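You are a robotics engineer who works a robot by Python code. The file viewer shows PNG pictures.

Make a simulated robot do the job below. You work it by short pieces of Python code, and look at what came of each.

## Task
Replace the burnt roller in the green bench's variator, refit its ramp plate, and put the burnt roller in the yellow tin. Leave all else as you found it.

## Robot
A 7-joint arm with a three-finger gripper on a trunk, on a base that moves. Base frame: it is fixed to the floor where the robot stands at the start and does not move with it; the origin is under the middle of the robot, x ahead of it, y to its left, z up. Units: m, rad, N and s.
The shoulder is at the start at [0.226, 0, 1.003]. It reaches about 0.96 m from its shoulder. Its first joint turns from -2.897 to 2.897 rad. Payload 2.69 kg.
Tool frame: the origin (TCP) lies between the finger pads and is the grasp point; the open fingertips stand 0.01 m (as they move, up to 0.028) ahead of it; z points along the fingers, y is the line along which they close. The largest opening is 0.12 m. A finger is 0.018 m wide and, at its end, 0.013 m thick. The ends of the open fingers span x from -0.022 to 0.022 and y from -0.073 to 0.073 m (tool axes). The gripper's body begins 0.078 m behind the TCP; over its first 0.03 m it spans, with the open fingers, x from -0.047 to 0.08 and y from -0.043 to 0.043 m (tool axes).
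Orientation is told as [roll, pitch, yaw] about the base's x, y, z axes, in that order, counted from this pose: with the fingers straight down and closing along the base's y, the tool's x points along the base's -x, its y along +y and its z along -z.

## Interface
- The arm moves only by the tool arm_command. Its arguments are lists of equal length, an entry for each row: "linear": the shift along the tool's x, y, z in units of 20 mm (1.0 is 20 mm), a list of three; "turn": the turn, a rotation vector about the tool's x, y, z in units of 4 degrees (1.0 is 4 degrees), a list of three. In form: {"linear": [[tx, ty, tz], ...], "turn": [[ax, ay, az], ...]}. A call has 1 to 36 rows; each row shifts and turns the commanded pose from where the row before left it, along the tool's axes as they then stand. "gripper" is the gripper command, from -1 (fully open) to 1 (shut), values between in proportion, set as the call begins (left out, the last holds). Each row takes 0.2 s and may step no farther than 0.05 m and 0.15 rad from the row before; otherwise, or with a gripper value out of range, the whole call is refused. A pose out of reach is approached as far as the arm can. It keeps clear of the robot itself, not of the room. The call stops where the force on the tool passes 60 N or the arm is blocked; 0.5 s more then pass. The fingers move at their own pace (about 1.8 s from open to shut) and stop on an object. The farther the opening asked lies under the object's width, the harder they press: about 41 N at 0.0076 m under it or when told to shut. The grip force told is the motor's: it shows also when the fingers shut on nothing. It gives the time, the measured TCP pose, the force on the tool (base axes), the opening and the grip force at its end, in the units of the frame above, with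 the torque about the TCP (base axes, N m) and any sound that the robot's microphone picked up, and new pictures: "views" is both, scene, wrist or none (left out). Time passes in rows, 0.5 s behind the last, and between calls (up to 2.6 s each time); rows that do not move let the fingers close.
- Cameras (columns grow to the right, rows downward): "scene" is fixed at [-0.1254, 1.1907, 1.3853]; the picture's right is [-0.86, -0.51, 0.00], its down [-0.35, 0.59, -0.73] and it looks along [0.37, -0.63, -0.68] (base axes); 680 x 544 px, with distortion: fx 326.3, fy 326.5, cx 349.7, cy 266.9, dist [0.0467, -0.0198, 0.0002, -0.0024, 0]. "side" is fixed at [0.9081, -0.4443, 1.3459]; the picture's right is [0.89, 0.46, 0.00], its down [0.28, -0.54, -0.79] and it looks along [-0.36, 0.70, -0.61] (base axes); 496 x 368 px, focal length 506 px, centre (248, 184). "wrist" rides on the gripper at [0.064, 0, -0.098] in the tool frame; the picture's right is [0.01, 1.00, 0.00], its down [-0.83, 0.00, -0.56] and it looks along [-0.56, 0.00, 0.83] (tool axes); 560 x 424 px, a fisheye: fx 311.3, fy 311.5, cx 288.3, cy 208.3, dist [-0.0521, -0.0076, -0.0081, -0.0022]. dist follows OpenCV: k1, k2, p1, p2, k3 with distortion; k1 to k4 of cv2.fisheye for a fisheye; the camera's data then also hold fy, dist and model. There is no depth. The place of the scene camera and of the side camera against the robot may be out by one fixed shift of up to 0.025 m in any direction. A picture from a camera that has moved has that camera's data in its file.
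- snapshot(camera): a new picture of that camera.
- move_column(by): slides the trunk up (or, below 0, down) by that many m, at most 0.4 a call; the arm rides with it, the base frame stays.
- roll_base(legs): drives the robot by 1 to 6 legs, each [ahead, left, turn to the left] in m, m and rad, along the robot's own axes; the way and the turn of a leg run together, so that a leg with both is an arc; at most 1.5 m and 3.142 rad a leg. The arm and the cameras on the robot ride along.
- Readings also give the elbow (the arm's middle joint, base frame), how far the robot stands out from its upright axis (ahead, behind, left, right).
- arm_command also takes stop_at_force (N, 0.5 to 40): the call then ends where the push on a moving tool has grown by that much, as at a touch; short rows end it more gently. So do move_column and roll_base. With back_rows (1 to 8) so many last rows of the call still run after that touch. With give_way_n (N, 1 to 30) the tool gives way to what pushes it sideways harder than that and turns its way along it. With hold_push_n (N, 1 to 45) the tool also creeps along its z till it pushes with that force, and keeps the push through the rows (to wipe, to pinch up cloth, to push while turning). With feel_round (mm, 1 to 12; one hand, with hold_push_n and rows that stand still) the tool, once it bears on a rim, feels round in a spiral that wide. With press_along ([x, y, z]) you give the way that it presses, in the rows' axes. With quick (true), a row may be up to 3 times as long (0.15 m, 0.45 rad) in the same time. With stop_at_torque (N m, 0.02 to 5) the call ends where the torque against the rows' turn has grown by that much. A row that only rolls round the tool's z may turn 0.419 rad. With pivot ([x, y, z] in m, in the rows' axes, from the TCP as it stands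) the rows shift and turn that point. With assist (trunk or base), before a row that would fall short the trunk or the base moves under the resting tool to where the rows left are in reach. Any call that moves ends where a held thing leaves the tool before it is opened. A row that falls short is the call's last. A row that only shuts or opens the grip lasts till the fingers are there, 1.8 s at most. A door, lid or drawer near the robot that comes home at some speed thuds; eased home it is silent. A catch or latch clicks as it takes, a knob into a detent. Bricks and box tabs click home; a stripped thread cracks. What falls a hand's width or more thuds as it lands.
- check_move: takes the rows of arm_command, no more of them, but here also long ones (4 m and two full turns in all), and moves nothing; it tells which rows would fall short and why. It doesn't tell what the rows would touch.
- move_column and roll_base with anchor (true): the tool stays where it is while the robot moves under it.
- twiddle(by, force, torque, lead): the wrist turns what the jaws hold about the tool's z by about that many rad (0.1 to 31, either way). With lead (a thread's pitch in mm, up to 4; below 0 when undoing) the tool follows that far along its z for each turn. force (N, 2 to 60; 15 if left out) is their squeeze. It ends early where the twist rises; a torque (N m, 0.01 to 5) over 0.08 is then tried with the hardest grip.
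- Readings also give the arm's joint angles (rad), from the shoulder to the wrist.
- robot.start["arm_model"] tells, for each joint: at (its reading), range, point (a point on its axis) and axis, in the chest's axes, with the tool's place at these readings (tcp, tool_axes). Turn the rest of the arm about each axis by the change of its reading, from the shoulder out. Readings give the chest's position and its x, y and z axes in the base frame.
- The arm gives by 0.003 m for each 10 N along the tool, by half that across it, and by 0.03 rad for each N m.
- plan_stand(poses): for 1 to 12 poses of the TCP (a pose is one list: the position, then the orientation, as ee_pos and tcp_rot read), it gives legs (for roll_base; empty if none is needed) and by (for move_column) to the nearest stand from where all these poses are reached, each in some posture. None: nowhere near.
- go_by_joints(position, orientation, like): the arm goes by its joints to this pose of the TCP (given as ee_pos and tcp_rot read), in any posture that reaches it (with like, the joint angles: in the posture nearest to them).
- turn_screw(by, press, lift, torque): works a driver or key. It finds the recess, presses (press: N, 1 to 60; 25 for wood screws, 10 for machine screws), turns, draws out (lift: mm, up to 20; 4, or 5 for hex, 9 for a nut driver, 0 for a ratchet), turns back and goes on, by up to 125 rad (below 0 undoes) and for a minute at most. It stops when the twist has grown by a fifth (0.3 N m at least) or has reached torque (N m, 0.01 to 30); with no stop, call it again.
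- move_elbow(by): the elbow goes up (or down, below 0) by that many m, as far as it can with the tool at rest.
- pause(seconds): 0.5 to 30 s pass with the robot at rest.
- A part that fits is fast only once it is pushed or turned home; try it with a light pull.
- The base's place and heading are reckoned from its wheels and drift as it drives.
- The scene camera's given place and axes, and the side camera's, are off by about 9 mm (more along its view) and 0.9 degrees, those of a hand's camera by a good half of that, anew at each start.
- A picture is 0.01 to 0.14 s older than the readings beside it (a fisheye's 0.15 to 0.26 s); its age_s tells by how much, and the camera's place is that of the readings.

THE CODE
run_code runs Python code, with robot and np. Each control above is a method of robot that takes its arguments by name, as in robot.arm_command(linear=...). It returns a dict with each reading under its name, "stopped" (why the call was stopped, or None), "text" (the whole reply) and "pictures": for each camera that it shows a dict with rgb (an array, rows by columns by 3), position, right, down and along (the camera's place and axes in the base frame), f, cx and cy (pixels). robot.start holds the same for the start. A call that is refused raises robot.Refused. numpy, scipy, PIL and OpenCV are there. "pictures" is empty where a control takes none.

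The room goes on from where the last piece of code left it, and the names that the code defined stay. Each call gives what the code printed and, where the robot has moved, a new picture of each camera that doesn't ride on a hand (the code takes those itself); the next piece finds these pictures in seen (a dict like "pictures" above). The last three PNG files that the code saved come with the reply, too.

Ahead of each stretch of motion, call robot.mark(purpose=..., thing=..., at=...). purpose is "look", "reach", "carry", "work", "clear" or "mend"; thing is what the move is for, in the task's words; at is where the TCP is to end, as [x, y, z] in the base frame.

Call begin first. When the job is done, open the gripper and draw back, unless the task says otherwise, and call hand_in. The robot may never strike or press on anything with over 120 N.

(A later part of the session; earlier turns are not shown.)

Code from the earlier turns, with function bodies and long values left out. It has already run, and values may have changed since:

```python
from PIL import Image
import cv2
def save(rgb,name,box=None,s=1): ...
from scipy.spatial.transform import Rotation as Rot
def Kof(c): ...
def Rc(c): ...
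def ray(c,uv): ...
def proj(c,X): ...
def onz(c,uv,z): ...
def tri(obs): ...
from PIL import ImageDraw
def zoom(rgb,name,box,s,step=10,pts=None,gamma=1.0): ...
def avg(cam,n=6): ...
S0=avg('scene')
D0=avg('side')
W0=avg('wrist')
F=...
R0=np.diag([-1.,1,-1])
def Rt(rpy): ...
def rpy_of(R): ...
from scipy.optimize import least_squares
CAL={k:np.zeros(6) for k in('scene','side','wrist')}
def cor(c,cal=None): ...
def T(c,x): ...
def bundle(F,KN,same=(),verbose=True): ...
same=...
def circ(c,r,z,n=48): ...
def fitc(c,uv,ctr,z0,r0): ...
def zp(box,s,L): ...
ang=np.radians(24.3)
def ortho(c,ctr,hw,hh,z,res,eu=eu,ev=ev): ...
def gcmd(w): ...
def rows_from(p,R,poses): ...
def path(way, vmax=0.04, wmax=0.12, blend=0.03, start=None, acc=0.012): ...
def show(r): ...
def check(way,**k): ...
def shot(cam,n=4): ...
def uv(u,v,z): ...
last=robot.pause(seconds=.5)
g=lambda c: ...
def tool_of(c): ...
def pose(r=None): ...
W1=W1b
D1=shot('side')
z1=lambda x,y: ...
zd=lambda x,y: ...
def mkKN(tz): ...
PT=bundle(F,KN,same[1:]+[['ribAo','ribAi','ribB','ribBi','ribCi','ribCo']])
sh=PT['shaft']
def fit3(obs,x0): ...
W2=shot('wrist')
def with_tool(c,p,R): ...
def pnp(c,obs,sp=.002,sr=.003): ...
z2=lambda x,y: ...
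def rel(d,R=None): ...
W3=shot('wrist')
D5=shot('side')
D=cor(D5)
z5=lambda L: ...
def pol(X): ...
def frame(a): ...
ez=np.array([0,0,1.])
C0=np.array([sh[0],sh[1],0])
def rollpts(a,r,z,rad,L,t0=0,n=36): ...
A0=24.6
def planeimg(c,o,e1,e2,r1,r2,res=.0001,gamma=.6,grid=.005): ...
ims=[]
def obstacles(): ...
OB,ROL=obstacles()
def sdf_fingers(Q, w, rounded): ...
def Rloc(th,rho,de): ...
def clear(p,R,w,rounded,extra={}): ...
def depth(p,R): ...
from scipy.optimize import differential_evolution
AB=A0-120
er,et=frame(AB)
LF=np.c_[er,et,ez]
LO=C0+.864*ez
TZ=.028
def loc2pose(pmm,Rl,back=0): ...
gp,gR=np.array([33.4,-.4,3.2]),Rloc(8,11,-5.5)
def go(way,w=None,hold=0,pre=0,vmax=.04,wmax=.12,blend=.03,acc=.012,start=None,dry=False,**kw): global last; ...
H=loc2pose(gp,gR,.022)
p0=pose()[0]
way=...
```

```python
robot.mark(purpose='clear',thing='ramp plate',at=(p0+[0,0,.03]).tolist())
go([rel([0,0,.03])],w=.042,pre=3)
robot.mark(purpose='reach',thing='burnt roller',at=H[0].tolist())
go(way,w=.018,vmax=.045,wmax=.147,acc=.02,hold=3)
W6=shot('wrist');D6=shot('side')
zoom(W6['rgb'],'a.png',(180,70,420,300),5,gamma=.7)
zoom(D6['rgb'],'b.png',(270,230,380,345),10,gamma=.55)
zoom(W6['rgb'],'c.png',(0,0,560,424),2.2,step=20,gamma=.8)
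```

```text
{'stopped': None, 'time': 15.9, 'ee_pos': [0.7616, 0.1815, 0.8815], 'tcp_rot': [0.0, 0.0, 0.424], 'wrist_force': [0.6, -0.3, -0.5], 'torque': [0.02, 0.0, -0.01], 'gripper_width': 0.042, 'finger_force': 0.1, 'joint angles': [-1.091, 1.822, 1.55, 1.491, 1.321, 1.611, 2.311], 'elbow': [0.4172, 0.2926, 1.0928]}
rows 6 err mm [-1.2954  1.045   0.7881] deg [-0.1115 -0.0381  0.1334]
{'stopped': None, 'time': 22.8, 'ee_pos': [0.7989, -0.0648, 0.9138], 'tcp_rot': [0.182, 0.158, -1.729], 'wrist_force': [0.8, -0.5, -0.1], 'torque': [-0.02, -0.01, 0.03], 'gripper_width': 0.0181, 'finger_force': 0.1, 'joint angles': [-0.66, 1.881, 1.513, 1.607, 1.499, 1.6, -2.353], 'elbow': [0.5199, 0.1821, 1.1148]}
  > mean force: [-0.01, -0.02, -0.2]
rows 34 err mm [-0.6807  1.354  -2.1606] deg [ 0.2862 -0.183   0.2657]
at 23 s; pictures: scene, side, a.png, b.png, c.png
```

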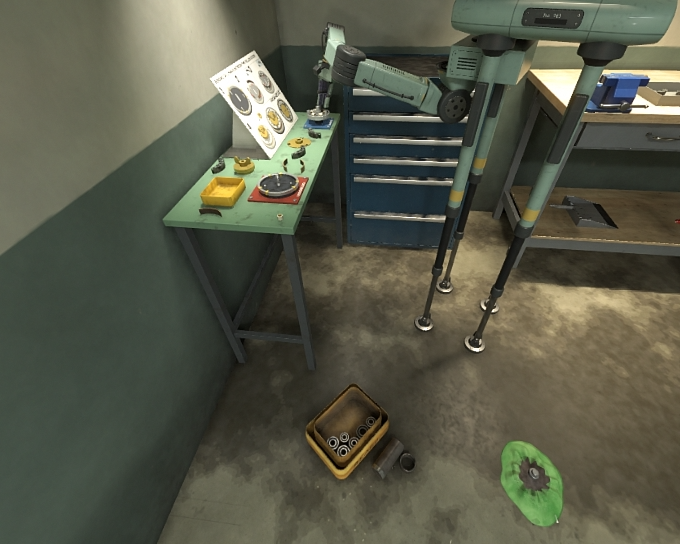

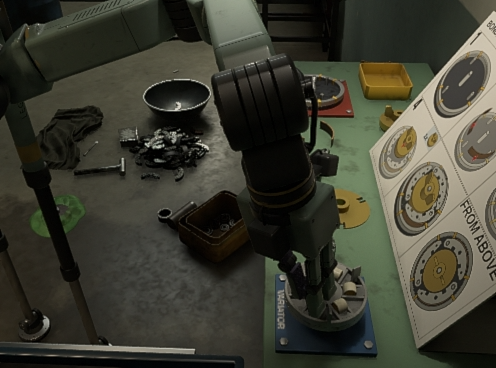

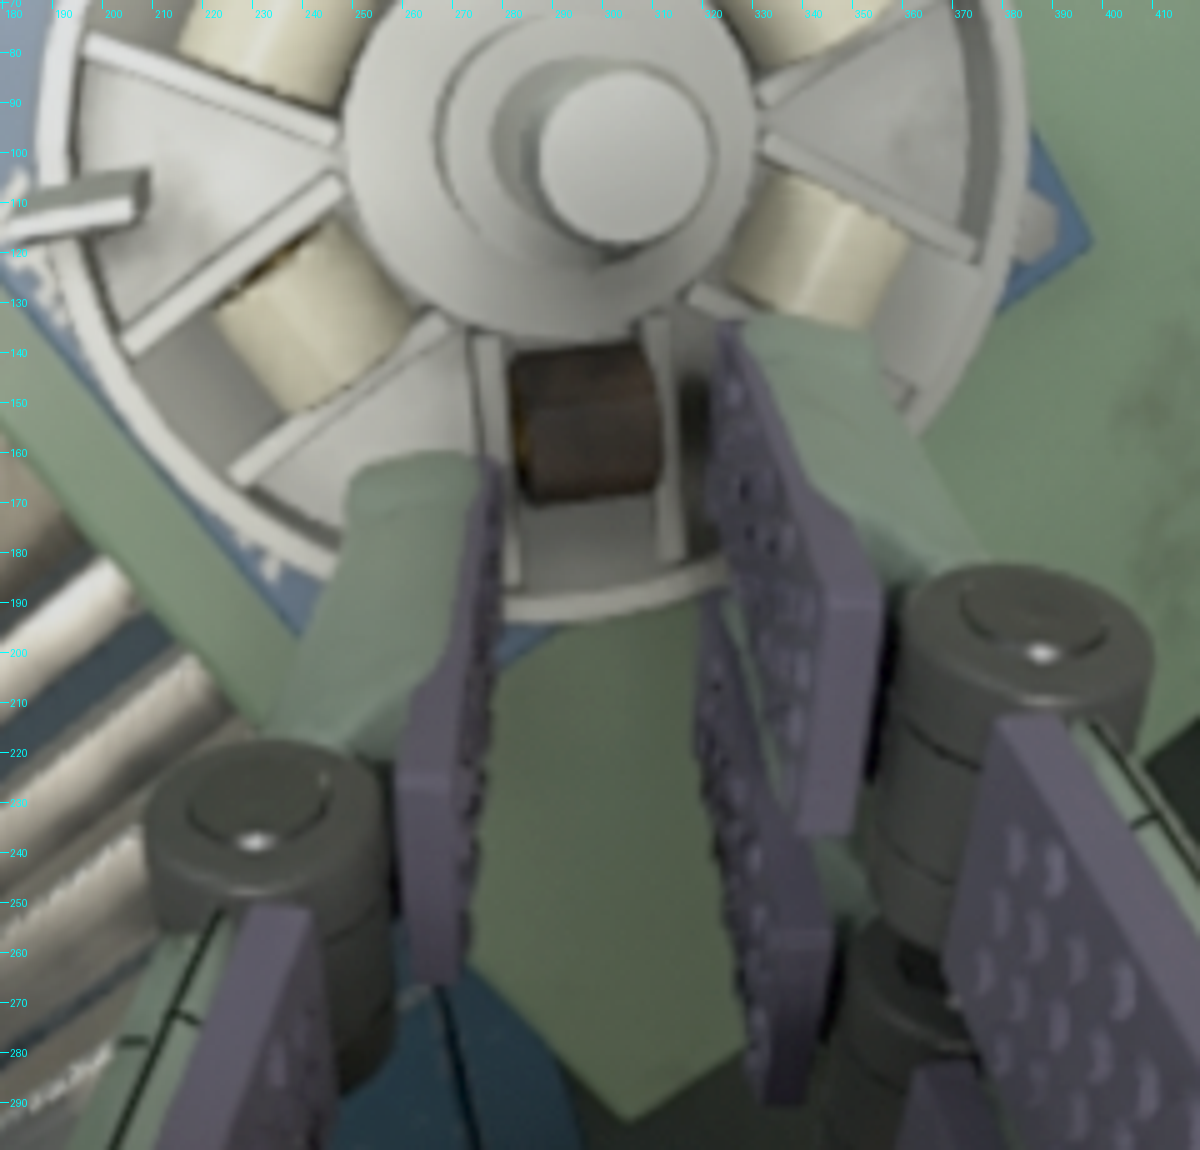

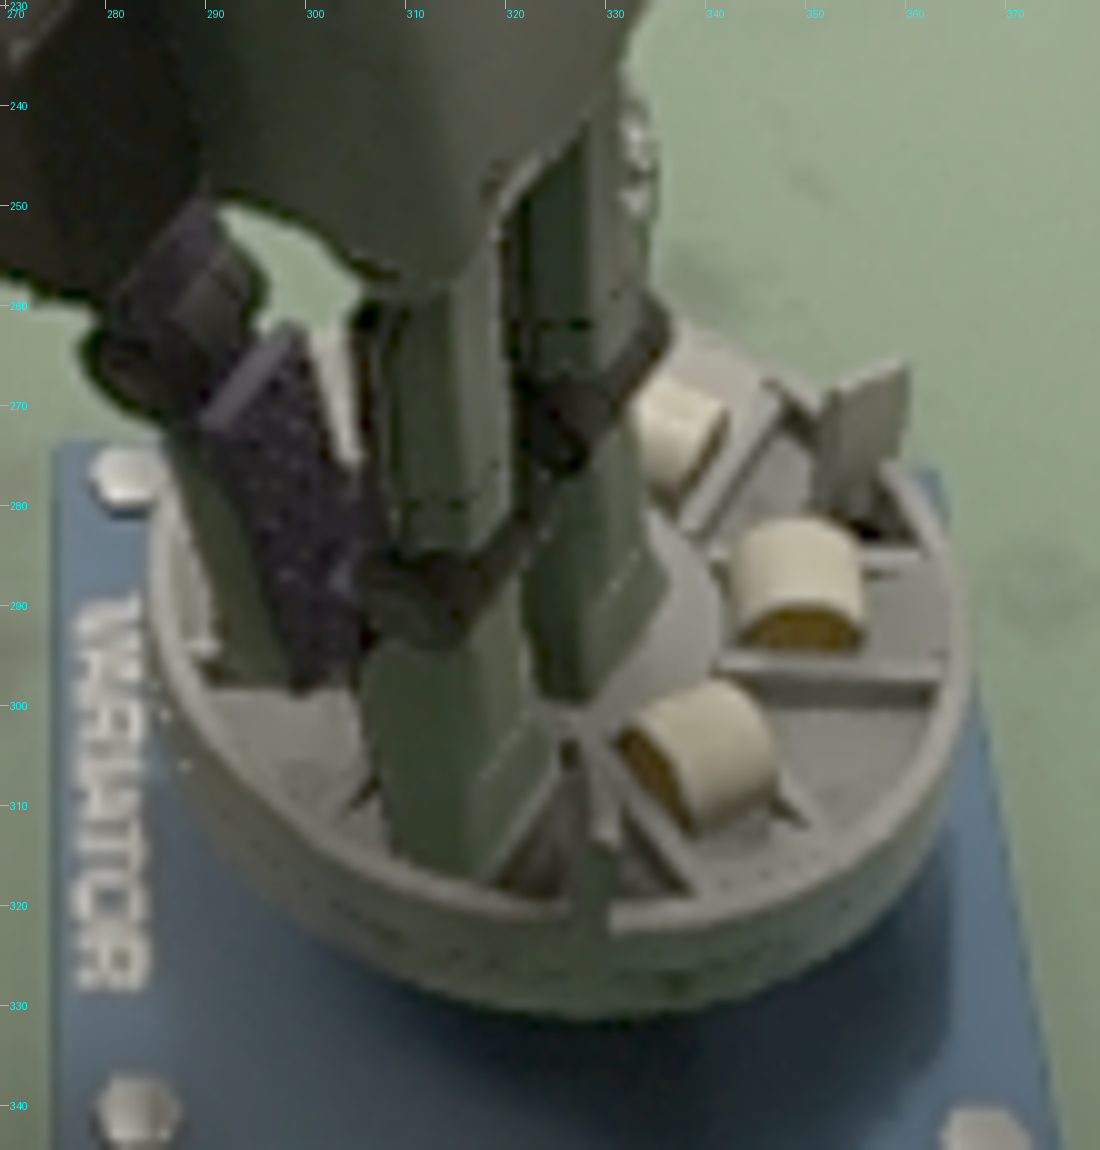

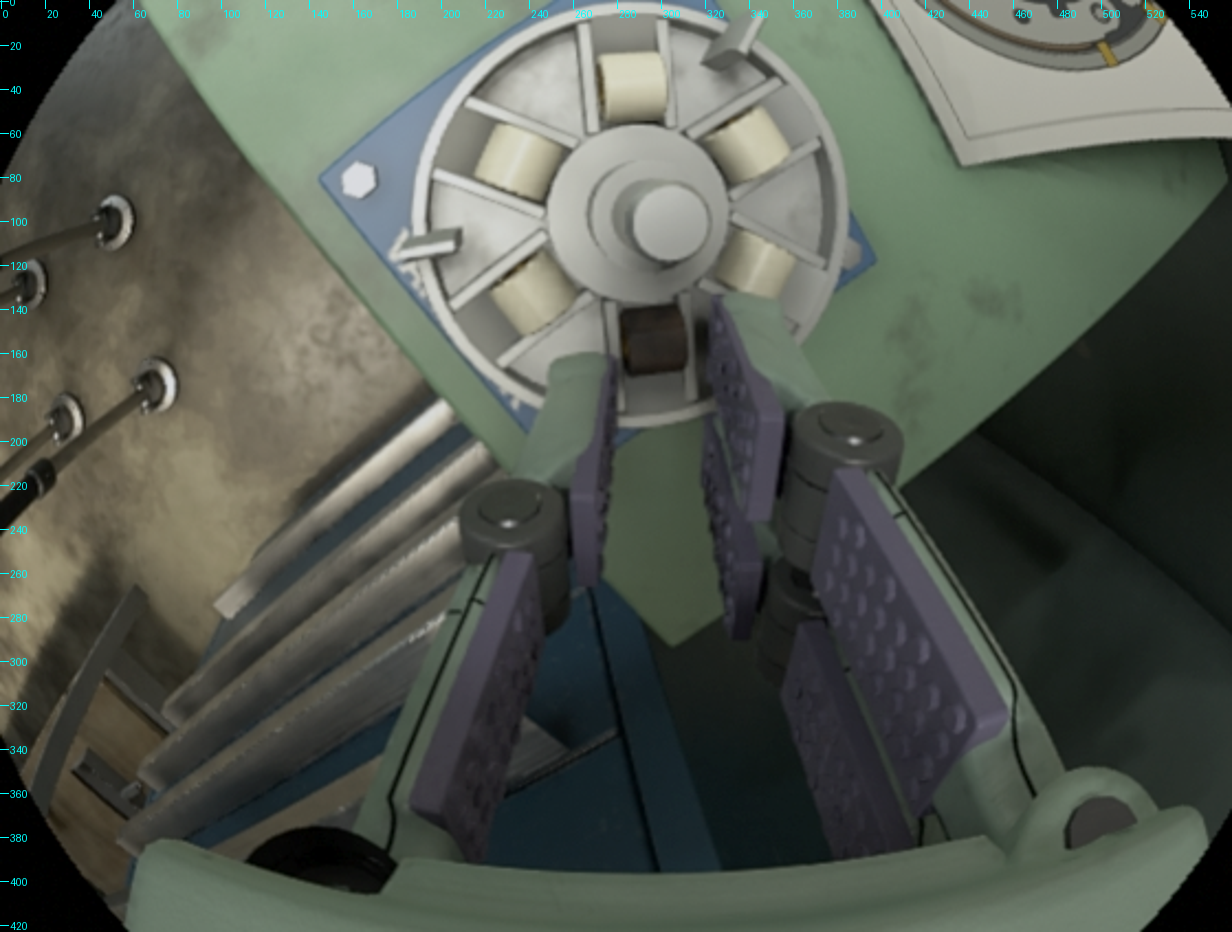

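```python
z6=lambda x,y:tuple(zp((0,0),2.2,(x,y))); z6a=lambda x,y:tuple(zp((180,70),5,(x,y)))
W6p=pnp(W6,[('bluebolt_FL',z6(358,180)),('bluecorner_FL',z6(320,181)),('shaft',z6a(625,156)),('ribAi',z6a(133,208)),('ribAo',z6(389,254)),('ribBi',z6(737,49)),('ribB',z6(762,21))])
def tiploc(p,R): return LF.T@(p+TZ*R[:,2]-LO)*1000
print(tiploc(W6p['p'],W6p['R']),tiploc(*H))
def model(skip=()):
    L=[circ(sh,.05,.864,120),circ(sh,.0465,.864,120),circ(sh,.0204,.864),circ(sh,.012,.874,30),circ(sh,.0077,.8933,24)]
    for k in range(6):
        a,b=frame(A0+60*k)
        if k not in skip: L.append(rollpts(A0+60*k,.0288,.8655,.008,.013,n=16))
        for y in(-.0075,.0075): L.append(C0+.864*ez+y*b+np.arange(.02,.046,.0025)[:,None]*a)
    L.append([PT[k] for k in PT if k.startswith(('rib','blue'))])
    return np.vstack(L)
def tipspts(c,w): return np.array([T(c,[x,s*w/2,TZ]) for x,s in((.009,-1),(-.009,-1),(.022,1),(.004,1),(-.004,1),(-.022,1))])
zoom(W6['rgb'],'a.png',(170,0,400,230),5.5,gamma=.8,pts=proj(cor(W6p),np.vstack([model(),tipspts(W6p,.0181)])))
Image.fromarray(planeimg(cor(W6p),LO,et,er,(-.055,.055),(-.055,.055),gamma=.8)).save('b.png')
zoom(W6['rgb'],'c.png',(260,120,335,200),14,gamma=.5)
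```

```text
pnp shift mm [ 3.3559 -0.4493 -0.3982] deg [0.3766 0.0011 0.1047] res [-0.3 -0.  -1.3 -2.1 -1.5  0.4 -1.5  0.4  4.3  1.3  1.5  2.1 -1.2 -3.4]
[34.9537 -1.9484 22.0861] [36.4618 -4.5569 24.5856]
at 23 s; pictures: a.png, b.png, c.png
```

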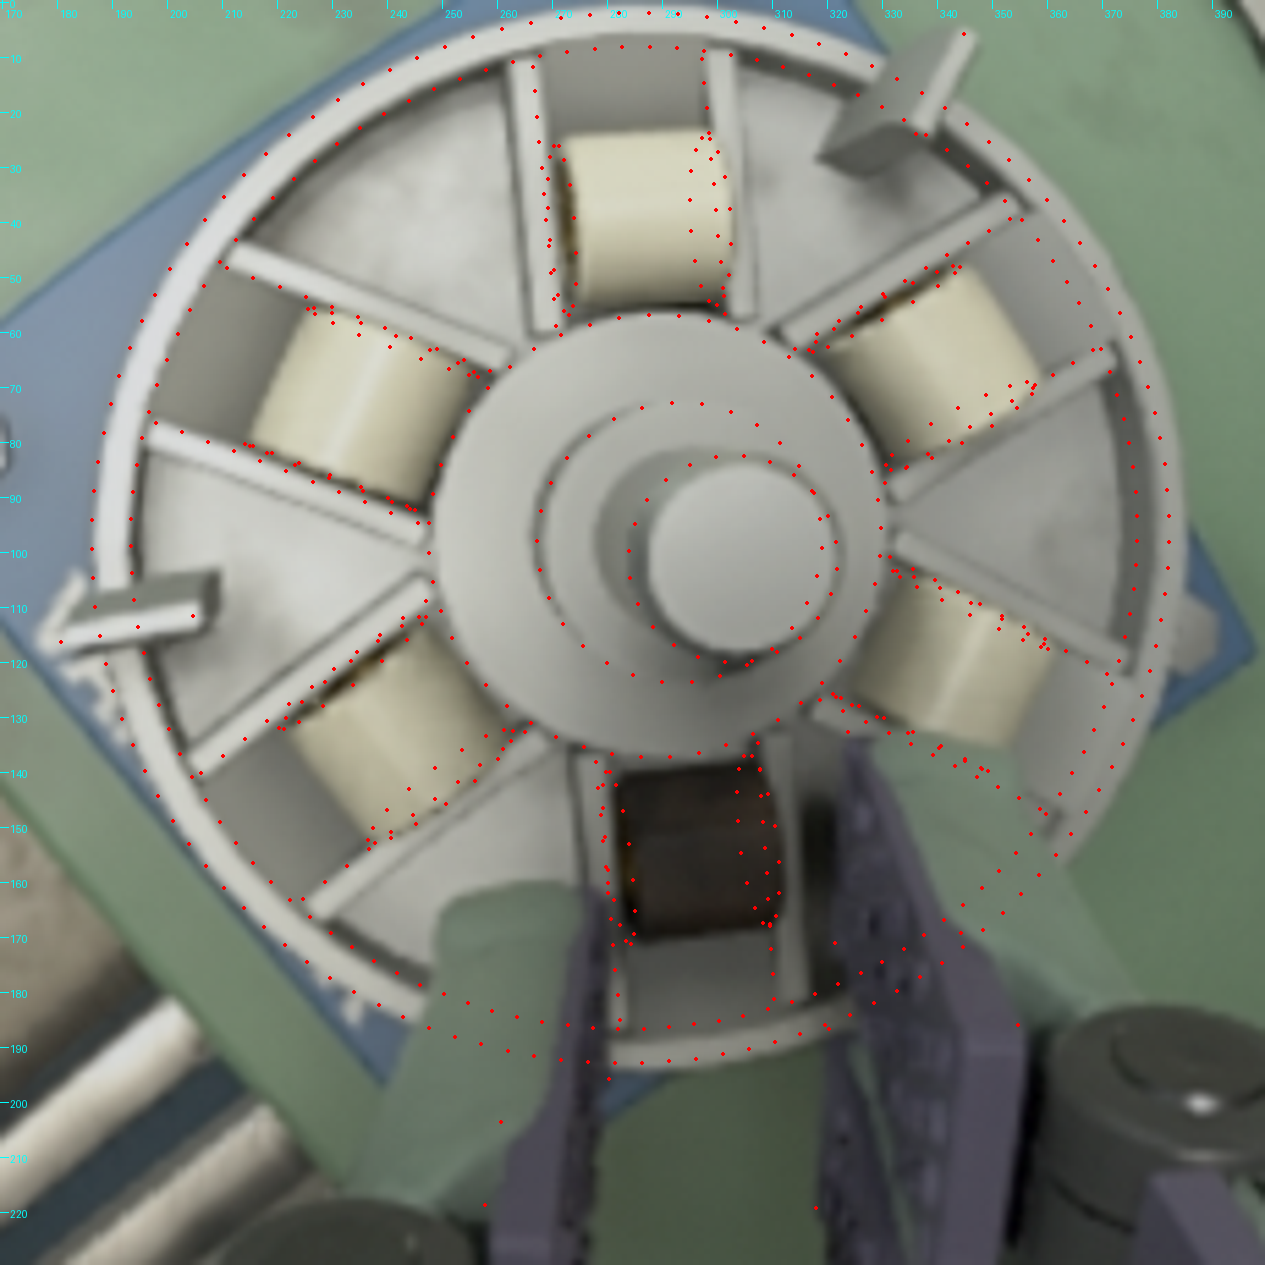

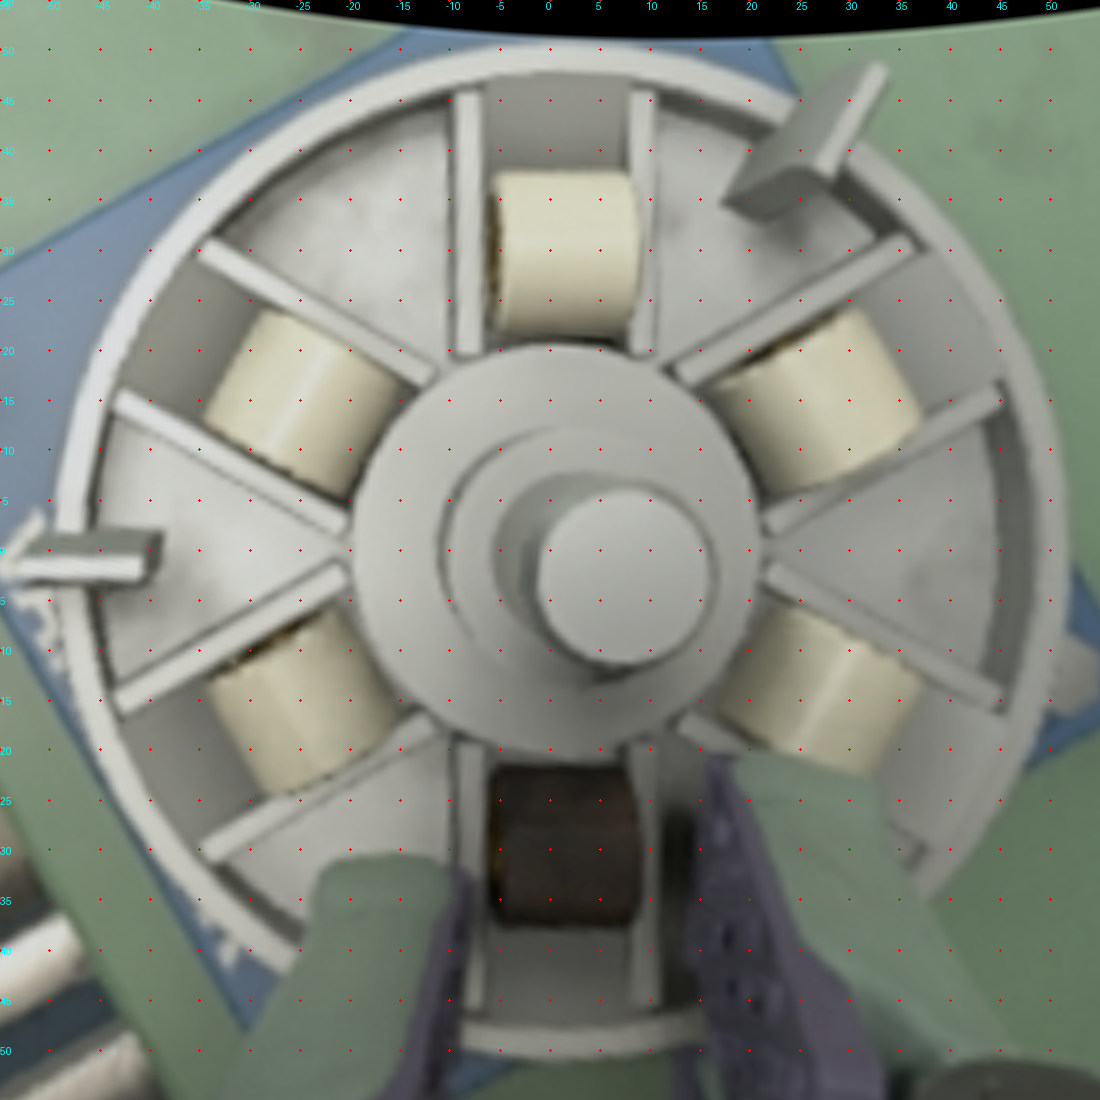

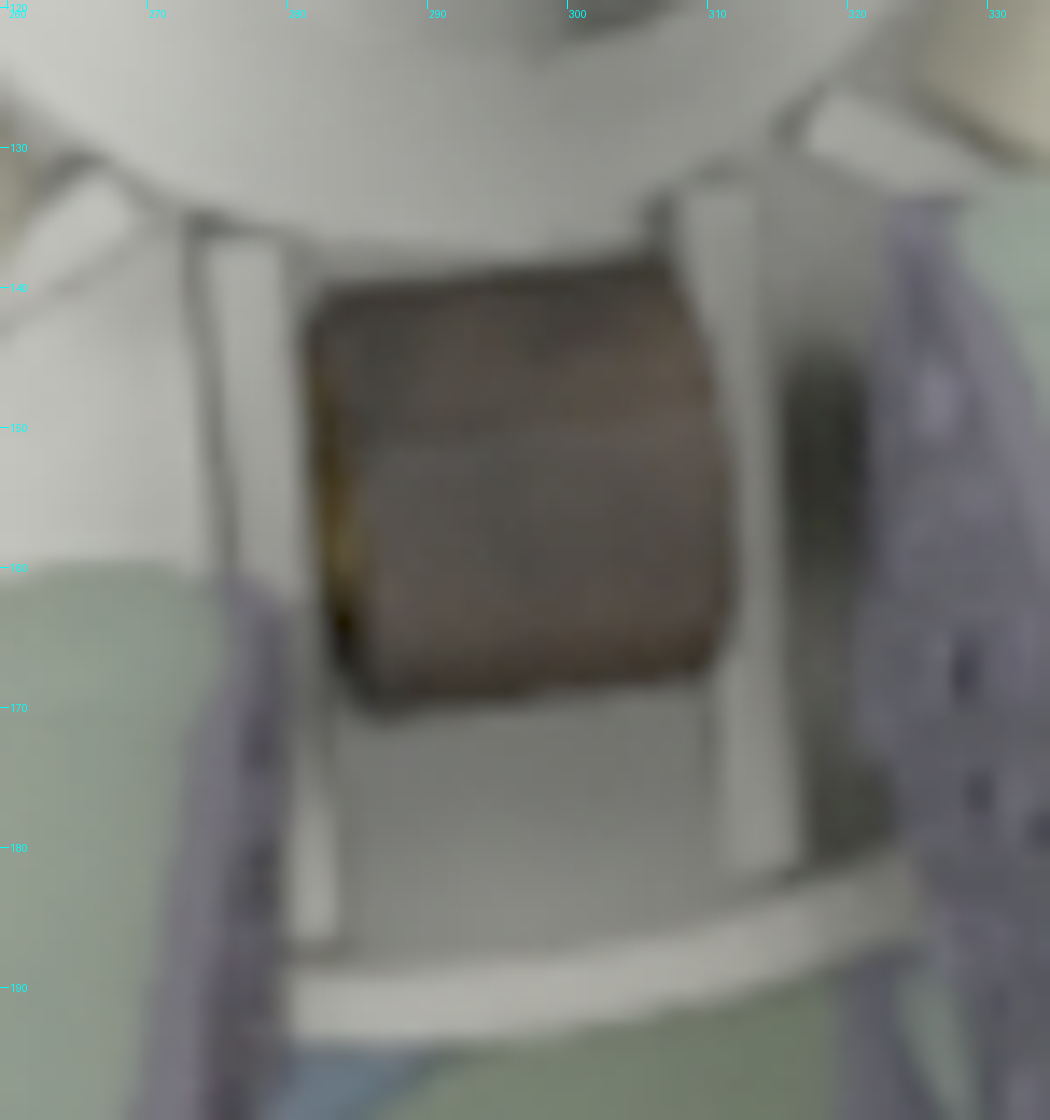

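```python
za=lambda L:zp((170,0),5.5,L); zc=lambda L:zp((260,120),14,L)
F2={k:list(v) for k,v in F.items()}
for k,u in [('bluebolt_FL',z2(1034,86)),('bluebolt_FR',z2(231,70)),('shaft',z2(655,671)),('ribAo',z2(938,190)),('ribAi',z2(882,280)),('ribBi',z2(816,892)),('ribB',z2(853,953)),('ribCo',z2(145,619))]: F2[k].append((W2,u))
for k,u in [('bluebolt_FL',z2(1027,99)),('bluebolt_FR',z2(221,89)),('shaft',z2(644,694)),('ribAo',z2(927,208)),('ribAi',z2(870,303)),('ribCi',z2(240,641)),('ribCo',z2(138,642))]: F2[k].append((W3,u))
for k,u in [('bluebolt_FL',z6(358,180)),('bluecorner_FL',z6(320,181)),('shaft',za((742,558))),('ribAi',za((201,613))),('ribBi',za((924,126))),('ribB',za((970,32)))]: F2[k].append((W6,tuple(u)))
F2['bluecorner_BR']=[(D0,(377,353)),(W6,tuple(za((1258,652))))]
F2['cardR']=[(D0,(418,348)),(S0,(297.7,117.5)),(W6,z6(961,164))]
CI={'shaft':[(W6,za([(648,557),(836,555),(745,464),(740,652)]))],
'collar':[(W6,za([(541,535),(846,555),(690,399),(580,435)])),(D5,z5([(497,480),(520,525),(600,562),(727,505)]))],
'boss':[(W6,za([(432,540),(660,311),(893,520),(660,755),(500,375),(830,380),(500,700)])),(D5,z5([(408,525),(808,560),(620,700),(480,410),(455,620),(760,455)]))],
'rim':[(W6,za([(95,520),(630,6),(1186,520),(650,1068),(250,155),(1040,182),(260,920)])),(D5,z5([(580,170),(118,490),(1104,560),(600,935),(720,938),(980,830),(300,243),(800,225)]))]}
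WL=[(W6,zc([(282,240),(335,935)]),-120,-1),(W6,zc([(675,195),(725,865)]),-120,1),(W6,za([(537,57),(563,330)]),60,1),(W6,za([(710,50),(735,318)]),60,-1)]
FT=[(W0,W0,[.009,-.06,.01],(154.5,182)),(W0,W0,[-.009,-.06,.01],(163.5,217)),(W0,W0,[.022,.06,.01],(449.5,157)),(W0,W0,[.004,.06,.01],(441.5,193.5)),(W0,W0,[-.004,.06,.01],(436.5,210)),(W0,W0,[-.022,.06,.01],(427,241)),
(D0,W0,[.022,.06,.01],(190.5,54.5)),(D0,W0,[-.022,.06,.01],(211.5,59)),(D0,W0,[-.009,-.072,.009],(162,89.3)),(S0,W0,[-.022,.072,.009],(341,123)),(S0,W0,[.022,.072,.009],(353,125.7)),(S0,W0,[-.009,-.06,.01],(365.5,111.5)),(S0,W0,[.009,-.06,.01],(370,112.3))]
h=.02375;tz=.0273
FT+=[(W1,W1,[.009,-h,tz],z1(277,790)),(W1,W1,[.022,h,tz],z1(951,632)),(W1,W1,[.004,h,tz],z1(930,858)),(W1,W1,[-.004,h,tz],z1(918,950)),(W1,W1,[-.022,h,tz],z1(893,1140)),(D1,W1,[.022,h,tz],zd(392,362)),(D1,W1,[.004,h,tz],zd(555,366))]
h=.00905;tz=.0275
FT+=[(W6,W6,[.009,-h,tz],tuple(zc((295,600)))),(W6,W6,[.022,h,tz],tuple(zc((885,205)))),(W6,W6,[.004,h,tz],tuple(zc((853,730)))),(W6,W6,[-.004,h,tz],z6a(702,597))]
VW=[W0,W1,W2,W3,W6]
def bundle2():
    keys=list(F2); X0=np.array([PT[k] if k in PT else tri([(cor(c),u) for c,u in F2[k]])[0] for k in keys])
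    names=['scene','side','wrist']; sig={'scene':[.02]*3+[.015]*3,'side':[.02]*3+[.015]*3,'wrist':[.004]*3+[.008]*3}
    base=[tool_of(c) for c in VW]; nv=len(VW)
    def unpack(v):
        cal={n:v[6*i:6*i+6] for i,n in enumerate(names)}; dv=v[18:18+6*nv].reshape(-1,6); g=v[18+6*nv:30+6*nv]; X=v[30+6*nv:].reshape(-1,3)
        raw={id(c):with_tool(c,b[0]+d[:3],Rot.from_rotvec(d[3:]).as_matrix()@b[1]) for c,b,d in zip(VW,base,dv)}
        return cal,dv,g,X,raw
    def res(v):
        cal,dv,g,X,raw=unpack(v); cc={}
        def C(c):
            if id(c) not in cc: cc[id(c)]=cor(raw.get(id(c),c),cal)
            return cc[id(c)]
        r=[cal[n]/sig[n] for n in names]+[(dv/([.001]*3+[.0025]*3)).ravel()]
        for k,x in zip(keys,X):
            for c,u in F2[k]: r.append((proj(C(c),x)-u)/.5)
        for c,t,x,u in FT: r.append((proj(C(c),T(raw[id(t)],x))-u)/(1. if c['name']=='wrist' else .7))
        for i,k in enumerate(CI):
            for c,u in CI[k]: r.append((np.linalg.norm(onz(C(c),u,g[3+2*i])[:,:2]-g[:2],axis=1)-g[4+2*i])/(.0003 if c['name']=='wrist' else .0007))
        r.append((X[keys.index('shaft')][:2]-g[:2])/.0002)
        for c,u,a,s in WL: r.append(((onz(C(c),u,g[7])[:,:2]-g[:2])@frame(np.degrees(g[2])+a)[1][:2]-s*g[11])/.0003)
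        for gg in same[1:]+[['ribAo','ribAi','ribB','ribBi','ribCi','ribCo']]:
            z=np.array([X[keys.index(k)][2] for k in gg]); r.append((z-z.mean())/.0005)
        return np.concatenate(r)
    g0=[sh[0],sh[1],np.radians(A0),.8933,.0077,.874,.012,.864,.0204,.864,.05,.0075]
    s=least_squares(res,np.r_[np.concatenate([CAL[n] for n in names]),np.zeros(6*nv),g0,X0.ravel()],loss='soft_l1',x_scale=.003)
    cal,dv,g,X,raw=unpack(s.x); print(s.cost,len(s.fun),cal,dv*1000,g,sep='\n')
    return cal,g,dict(zip(keys,X)),raw
cal,g,PT2,raw=bundle2()
for k in PT2: print(k,PT2[k])
```

```text
44.327632711817614
341
{'scene': array([-0.0031, -0.0007,  0.0069, -0.0152, -0.0254, -0.0019]), 'side': array([ 0.0093, -0.0042,  0.0035, -0.0043,  0.002 ,  0.0067]), 'wrist': array([-0.0054, -0.0028,  0.0026,  0.0083, -0.0018, -0.0022])}
[[ 0.4544  0.3265  0.4626 -0.0981 -0.9295  1.3848]
 [-1.1264  0.4622 -0.1357 -1.2827  1.1037  0.6518]
 [ 0.0308  0.3444 -0.4639  0.5481 -0.3383 -0.1861]
 [-0.3366 -1.2054  1.0795 -0.0497  0.6062 -0.0892]
 [ 0.7427 -0.3142 -0.7331  0.1405 -0.597  -0.575 ]]
[ 0.8095 -0.0272  0.4232  0.8935  0.0069  0.8757  0.0127  0.8644  0.0206  0.8654  0.05    0.0075]
bluebolt_FL [ 0.7431 -0.0024  0.8288]
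bluebolt_BL [0.8375 0.0374 0.8267]
bluecorner_FL [0.7309 0.0021 0.8241]
shaft [ 0.8095 -0.0272  0.8931]
redbolt_FL [0.4953 0.5393 0.8303]
redbolt_FR [0.5536 0.4116 0.8306]
redbolt_BL [0.6222 0.5961 0.8302]
redcorner_FL [0.4835 0.5427 0.826 ]
roller_top [0.4797 0.627  0.8318]
card [0.7578 0.3551 0.8231]
lin1 [0.6415 0.3246 0.8356]
lin1b [0.6418 0.3245 0.8186]
lin2 [0.6893 0.3422 0.8356]
lin2b [0.689  0.3431 0.8185]
tin_FR [0.6914 0.5501 0.8529]
tin_BR [0.7788 0.5902 0.8529]
tin_FL [0.6448 0.6518 0.8529]
tin_BL [0.7303 0.6926 0.853 ]
bench_FL [0.4224 0.6396 0.8185]
ribB [0.8387 0.0137 0.8822]
bluebolt_FR [ 0.7846 -0.0938  0.8301]
bluecorner_FR [ 0.7803 -0.1065  0.8244]
ribAo [ 0.7598 -0.0229  0.882 ]
ribAi [ 0.77   -0.0234  0.8821]
ribBi [0.833  0.0052 0.8819]
ribCi [ 0.8262 -0.0633  0.8821]
ribCo [ 0.8305 -0.0732  0.8824]
shoehole [0.7179 0.0987 0.8373]
bluecorner_BR [ 0.8889 -0.0566  0.8242]
cardR [ 0.9296 -0.0269  0.8217]
at 23 s; pictures: none, as the robot has not moved
```

```python
CAL.update(cal); PT=PT2; sh=np.array([g[0],g[1],.8932]); A0=np.degrees(g[2]); C0=np.array([g[0],g[1],0]); ZW=.8644
AB=A0-120; er,et=frame(AB); LF=np.c_[er,et,ez]; LO=C0+ZW*ez; TZ=.0275
W6p=raw[id(W6)]; W3p=raw[id(W3)]; D=cor(D5); S=cor(S0)
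def model(skip=(),zr=.866,rr=.0286):
    L=[circ(sh,.05,.8654,120),circ(sh,.0206,ZW),circ(sh,.0125,.8757,30),circ(sh,.007,.8933,24)]
    for k in range(6):
        a,b=frame(A0+60*k)
        if k not in skip: L.append(rollpts(A0+60*k,rr,zr,.008,.013,n=24))
        for y in(-.0075,.0075): L.append(LO+y*b+np.arange(.02,.046,.0025)[:,None]*a)
    L.append([PT[k] for k in PT if k.startswith(('rib','blue'))])
    return np.vstack(L)
zoom(W6['rgb'],'a.png',(170,0,400,230),5.5,gamma=.8,pts=proj(cor(W6p),np.vstack([model(),tipspts(W6p,.0181)])))
zoom(D5['rgb'],'b.png',(275,245,375,340),12,gamma=.6,pts=proj(D,model()))
print(A0,tiploc(W6p['p'],W6p['R']),Rot.from_matrix(LF.T@W6p['R']@R0.T).as_euler('zyx',degrees=True))
fb=np.array([T(W6p,[x,s*(.00905+a),TZ-z]) for x,s in((.009,-1),(-.009,-1),(.022,1),(.004,1),(-.004,1),(-.022,1)) for a in(0,.013) for z in (0,.005,.01)])
zoom(D6['rgb'],'c.png',(280,270,350,335),16,gamma=.5,pts=proj(D,fb))
```

```text
24.246938103577044 [35.3839 -2.6138 21.8166] [-4.9799  8.4204 11.1134]
at 23 s; pictures: a.png, b.png, c.png
```

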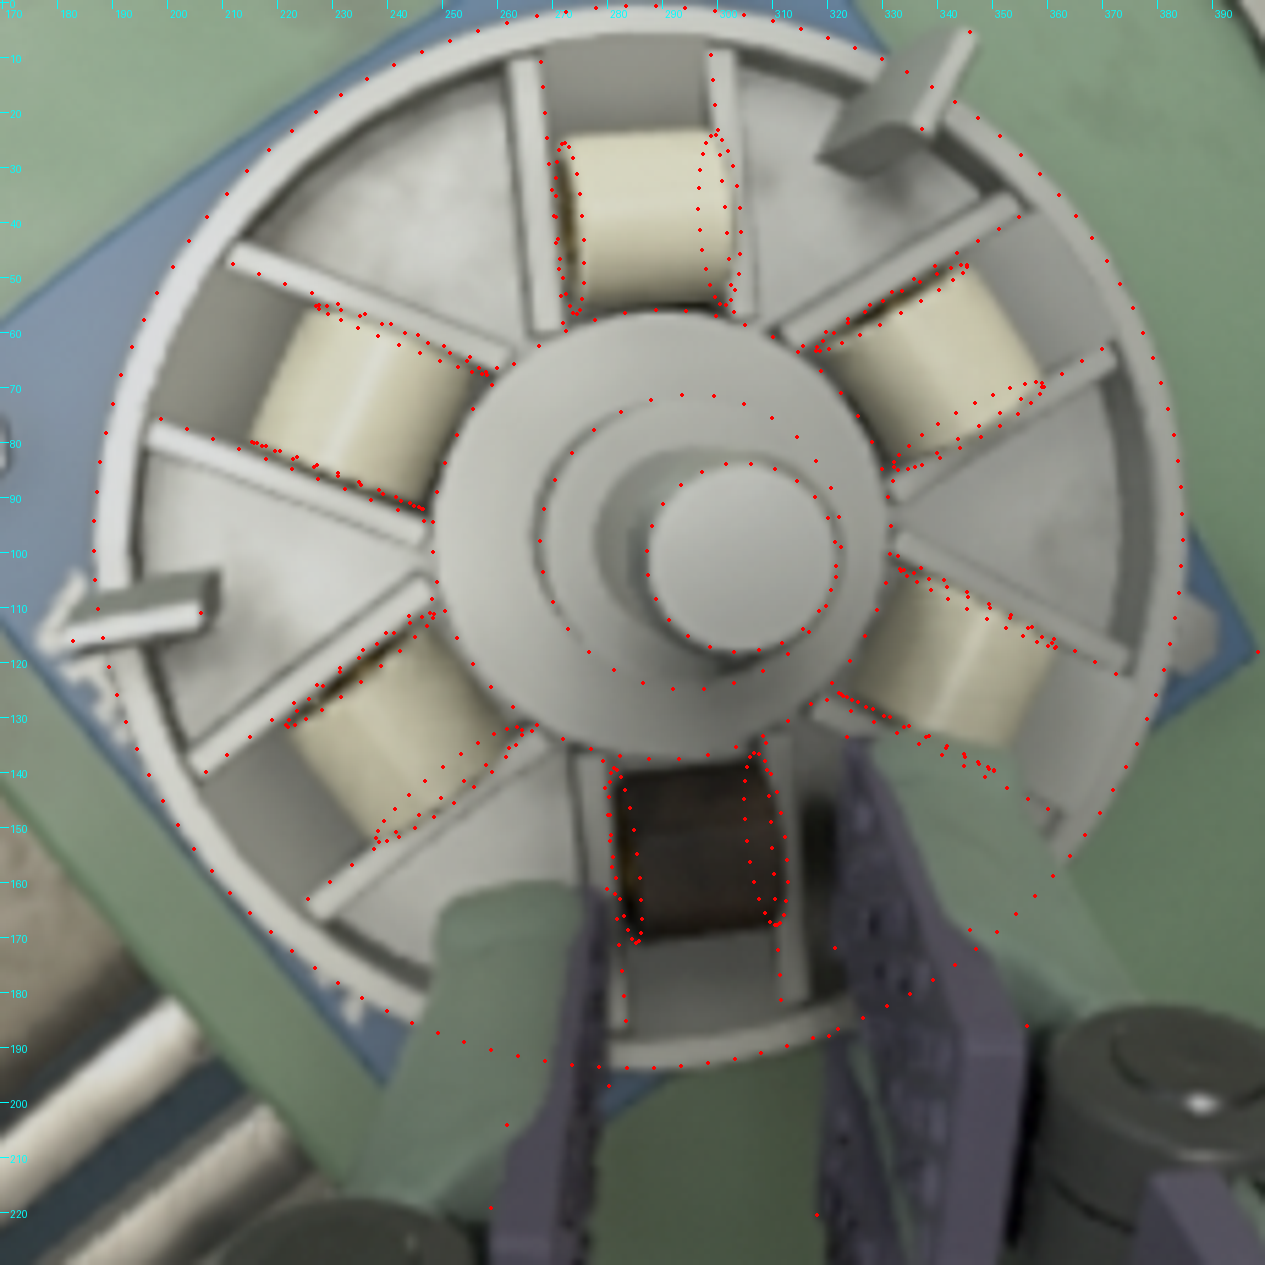

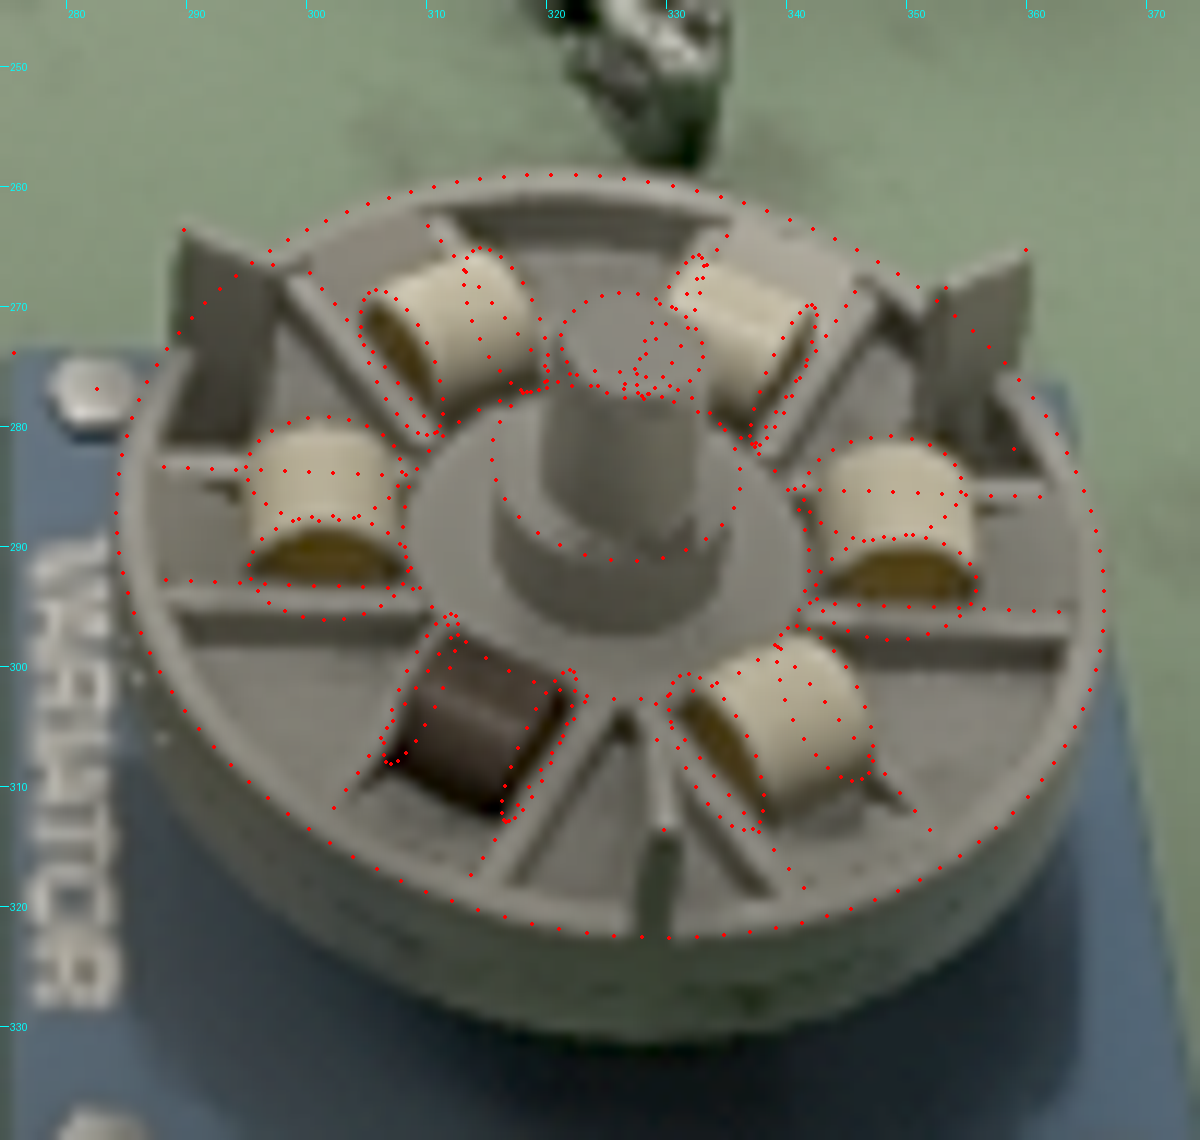

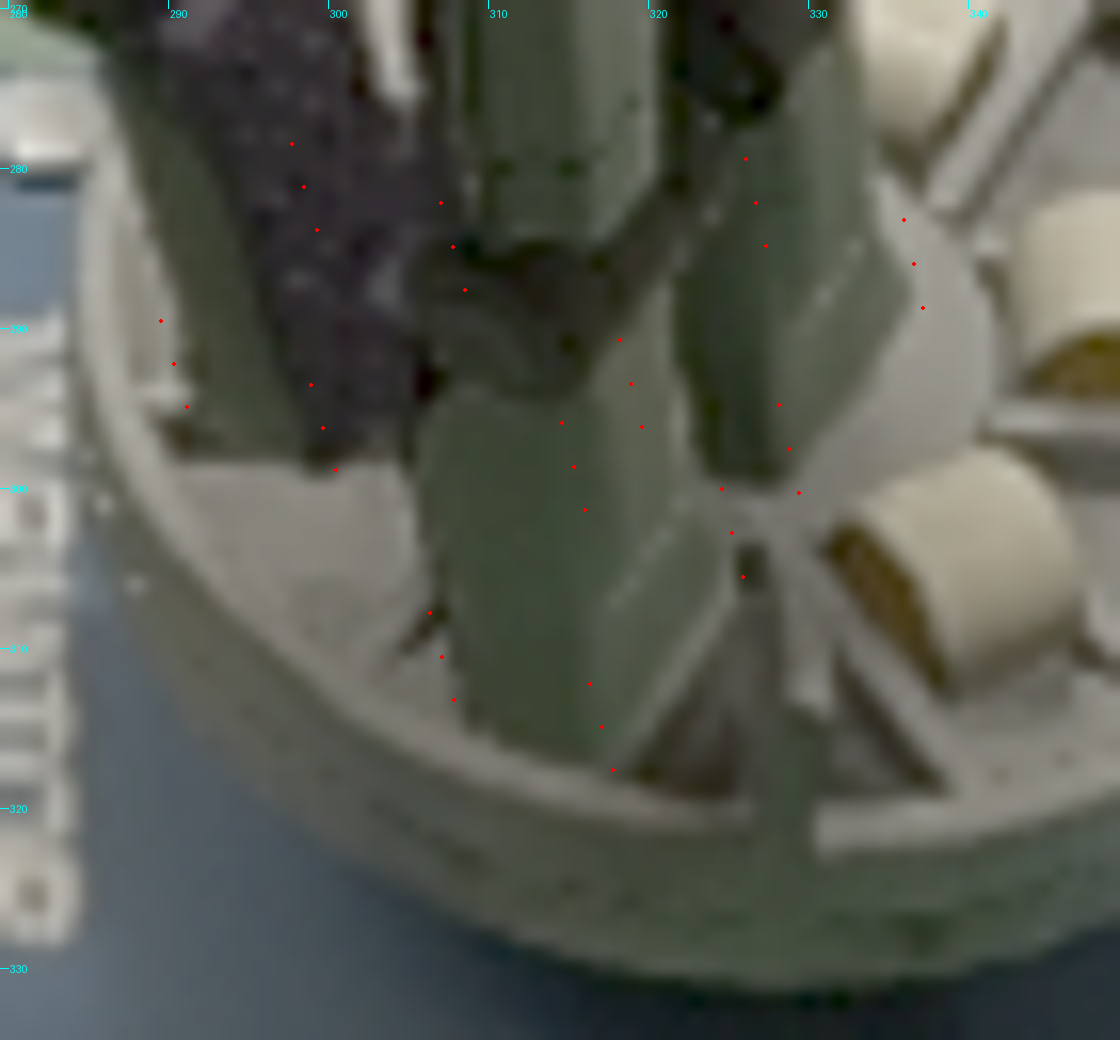

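```python
OB,ROL=obstacles()
OB['rim'][OB['rim'][:,2]>.2,2]=1.0
for k in('nb+','nb-'): OB[k]=OB[k]-[0,0,.3]
ROL=ROL-[0,0,.3]
rib=np.array([[r,y*(2-z/18),z] for r in np.arange(39.5,50.5,.75) for y in(-1,0,1) for z in np.arange(0,18.1,1.)])
OB['rib']=rib@Rot.from_euler('z',30,degrees=True).as_matrix().T
OB['collar']=OB['collar']*[1.03,1.03,1.12]
Rl=LF.T@W6p['R']
for p_ in ([33.4,-.4,3.6],[33.4,-1,3.6],[34,-1,3.6],[34,-.7,4.],[33,-1,4.]):
    for rd in(False,True): print(p_,clear(np.array(p_),Rl,18.1,rd,{'self':ROL}),np.round(depth(np.array(p_),Rl),1))
```

```text
[33.4, -0.4, 3.6] {'shaft': 7.84, 'collar': 3.48, 'rim': -0.16, 'wall': 0.61, 'nb+': 0.7, 'nb-': 2.6, 'rib': 0.04, 'rib2': 27.83, 'self': 1.56} [3.5 6. ]
[33.4, -0.4, 3.6] {'shaft': 7.84, 'collar': 3.48, 'rim': 0.15, 'wall': 0.25, 'nb+': 0.98, 'nb-': 2.72, 'rib': 1.21, 'rib2': 27.97, 'self': 1.56} [3.5 6. ]
[33.4, -1, 3.6] {'shaft': 7.51, 'collar': 3.11, 'rim': -0.37, 'wall': 0.88, 'nb+': 0.81, 'nb-': 2.29, 'rib': 0.4, 'rib2': 27.47, 'self': 0.97} [3.4 5.8]
[33.4, -1, 3.6] {'shaft': 7.51, 'collar': 3.11, 'rim': -0.19, 'wall': 0.76, 'nb+': 1.28, 'nb-': 2.42, 'rib': 1.69, 'rib2': 27.6, 'self': 0.97} [3.4 5.8]
[34, -1, 3.6] {'shaft': 8.0, 'collar': 3.62, 'rim': -0.78, 'wall': 0.87, 'nb+': 0.9, 'nb-': 2.82, 'rib': 0.66, 'rib2': 27.94, 'self': 1.0} [3.3 5.8]
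[34, -1, 3.6] {'shaft': 8.0, 'collar': 3.62, 'rim': -0.44, 'wall': 0.75, 'nb+': 1.34, 'nb-': 2.92, 'rib': 1.26, 'rib2': 28.08, 'self': 1.0} [3.3 5.8]
[34, -0.7, 4.0] {'shaft': 8.17, 'collar': 3.78, 'rim': -0.68, 'wall': 1.02, 'nb+': 1.23, 'nb-': 2.95, 'rib': 0.52, 'rib2': 28.13, 'self': 1.37} [3.  5.5]
[34, -0.7, 4.0] {'shaft': 8.17, 'collar': 3.78, 'rim': -0.35, 'wall': 0.72, 'nb+': 1.54, 'nb-': 3.08, 'rib': 1.08, 'rib2': 28.26, 'self': 1.37} [3.  5.5]
[33, -1, 4.0] {'shaft': 7.17, 'collar': 2.81, 'rim': -0.09, 'wall': 1.16, 'nb+': 1.14, 'nb-': 1.95, 'rib': 0.38, 'rib2': 27.15, 'self': 1.03} [3.1 5.4]
[33, -1, 4.0] {'shaft': 7.17, 'collar': 2.81, 'rim': 0.27, 'wall': 0.95, 'nb+': 1.57, 'nb-': 2.05, 'rib': 1.54, 'rib2': 27.28, 'self': 1.03} [3.1 5.4]
at 23 s; pictures: none, as the robot has not moved
```

```python
for rounded in(False,True):
  for sd in (1,2):
    def cost(v):
        p=v[:3];R=Rloc(*v[3:6]);c=clear(p,R,18.1,rounded,{'self':ROL})
        pen=sum(max(0,(.8 if k in('rib','self','shaft') else 0)-x) for k,x in c.items())
        return -min(depth(p,R))+5*pen+.02*np.abs(v[3:6]).sum()
    s=differential_evolution(cost,[(30,38),(-4,4),(0,10),(0,20),(0,14),(-8,8)],maxiter=60,popsize=10,seed=sd,polish=False)
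    v=s.x;print(rounded,v.round(1),np.round(depth(v[:3],Rloc(*v[3:6])),1),clear(v[:3],Rloc(*v[3:6]),18.1,rounded,{'self':ROL}))
```

```text
False [33.  -1.   2.4  9.9 11.3 -7.3] [4.5 7. ] {'shaft': 8.14, 'collar': 3.74, 'rim': 0.03, 'wall': 0.05, 'nb+': 0.0, 'nb-': 1.7, 'rib': 0.81, 'rib2': 26.89, 'self': 0.91}
False [32.9 -1.   2.5  9.9 11.2 -7.8] [4.5 6.8] {'shaft': 8.21, 'collar': 3.82, 'rim': 0.06, 'wall': 0.08, 'nb+': -0.0, 'nb-': 1.51, 'rib': 0.8, 'rib2': 26.72, 'self': 0.93}
True [32.8 -0.8  2.2  8.1 11.6 -5.3] [4.9 7.3] {'shaft': 7.17, 'collar': 2.81, 'rim': -0.0, 'wall': 0.08, 'nb+': -0.0, 'nb-': 1.85, 'rib': 1.33, 'rib2': 27.05, 'self': 0.83}
True [32.4 -0.9  2.4  8.1 11.  -4.6] [4.8 7.2] {'shaft': 6.66, 'collar': 2.3, 'rim': 0.05, 'wall': 0.21, 'nb+': 0.0, 'nb-': 1.73, 'rib': 0.92, 'rib2': 26.96, 'self': 0.84}
at 23 s; pictures: none, as the robot has not moved
```

```python
gp,gR=np.array([32.5,-.8,2.4]),Rloc(9,11,-6)
Gb=loc2pose(gp,gR)
robot.mark(purpose='reach',thing='burnt roller',at=Gb[0].tolist())
go([loc2pose(gp,gR,.01),Gb],start=(W6p['p'],W6p['R']),vmax=.003,acc=.0015,blend=.003,hold=2,stop_at_force=3)
W7=shot('wrist');D7=shot('side')
zoom(W7['rgb'],'a.png',(130,0,430,240),4.4,gamma=.8,pts=proj(cor(W7),model()))
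zoom(D7['rgb'],'b.png',(280,275,350,340),16,gamma=.5)
```

```text
{'stopped': "stopped in row 9: the force on the tool changed by as much as was asked; the commanded pose now lies on the row's line, as far along as the tool got", 'time': 25.2, 'ee_pos': [0.8006, -0.0625, 0.8963], 'tcp_rot': [0.183, 0.174, -1.747], 'wrist_force': [0.4, -0.2, 0.7], 'torque': [-0.03, 0.03, 0.0], 'gripper_width': 0.0181, 'finger_force': 0.0, 'joint angles': [-0.658, 1.864, 1.539, 1.62, 1.527, 1.578, -2.344], 'elbow': [0.5206, 0.1845, 1.1088]}
  > stopped in row 9: the force on the tool changed by as much as was asked; the commanded pose now lies on the row's line, as far along as the tool got
rows 11 err mm [-0.0739  0.527   2.3457] deg [-0.0352 -0.2739 -0.1625]
at 25 s; pictures: scene, side, a.png, b.png
```

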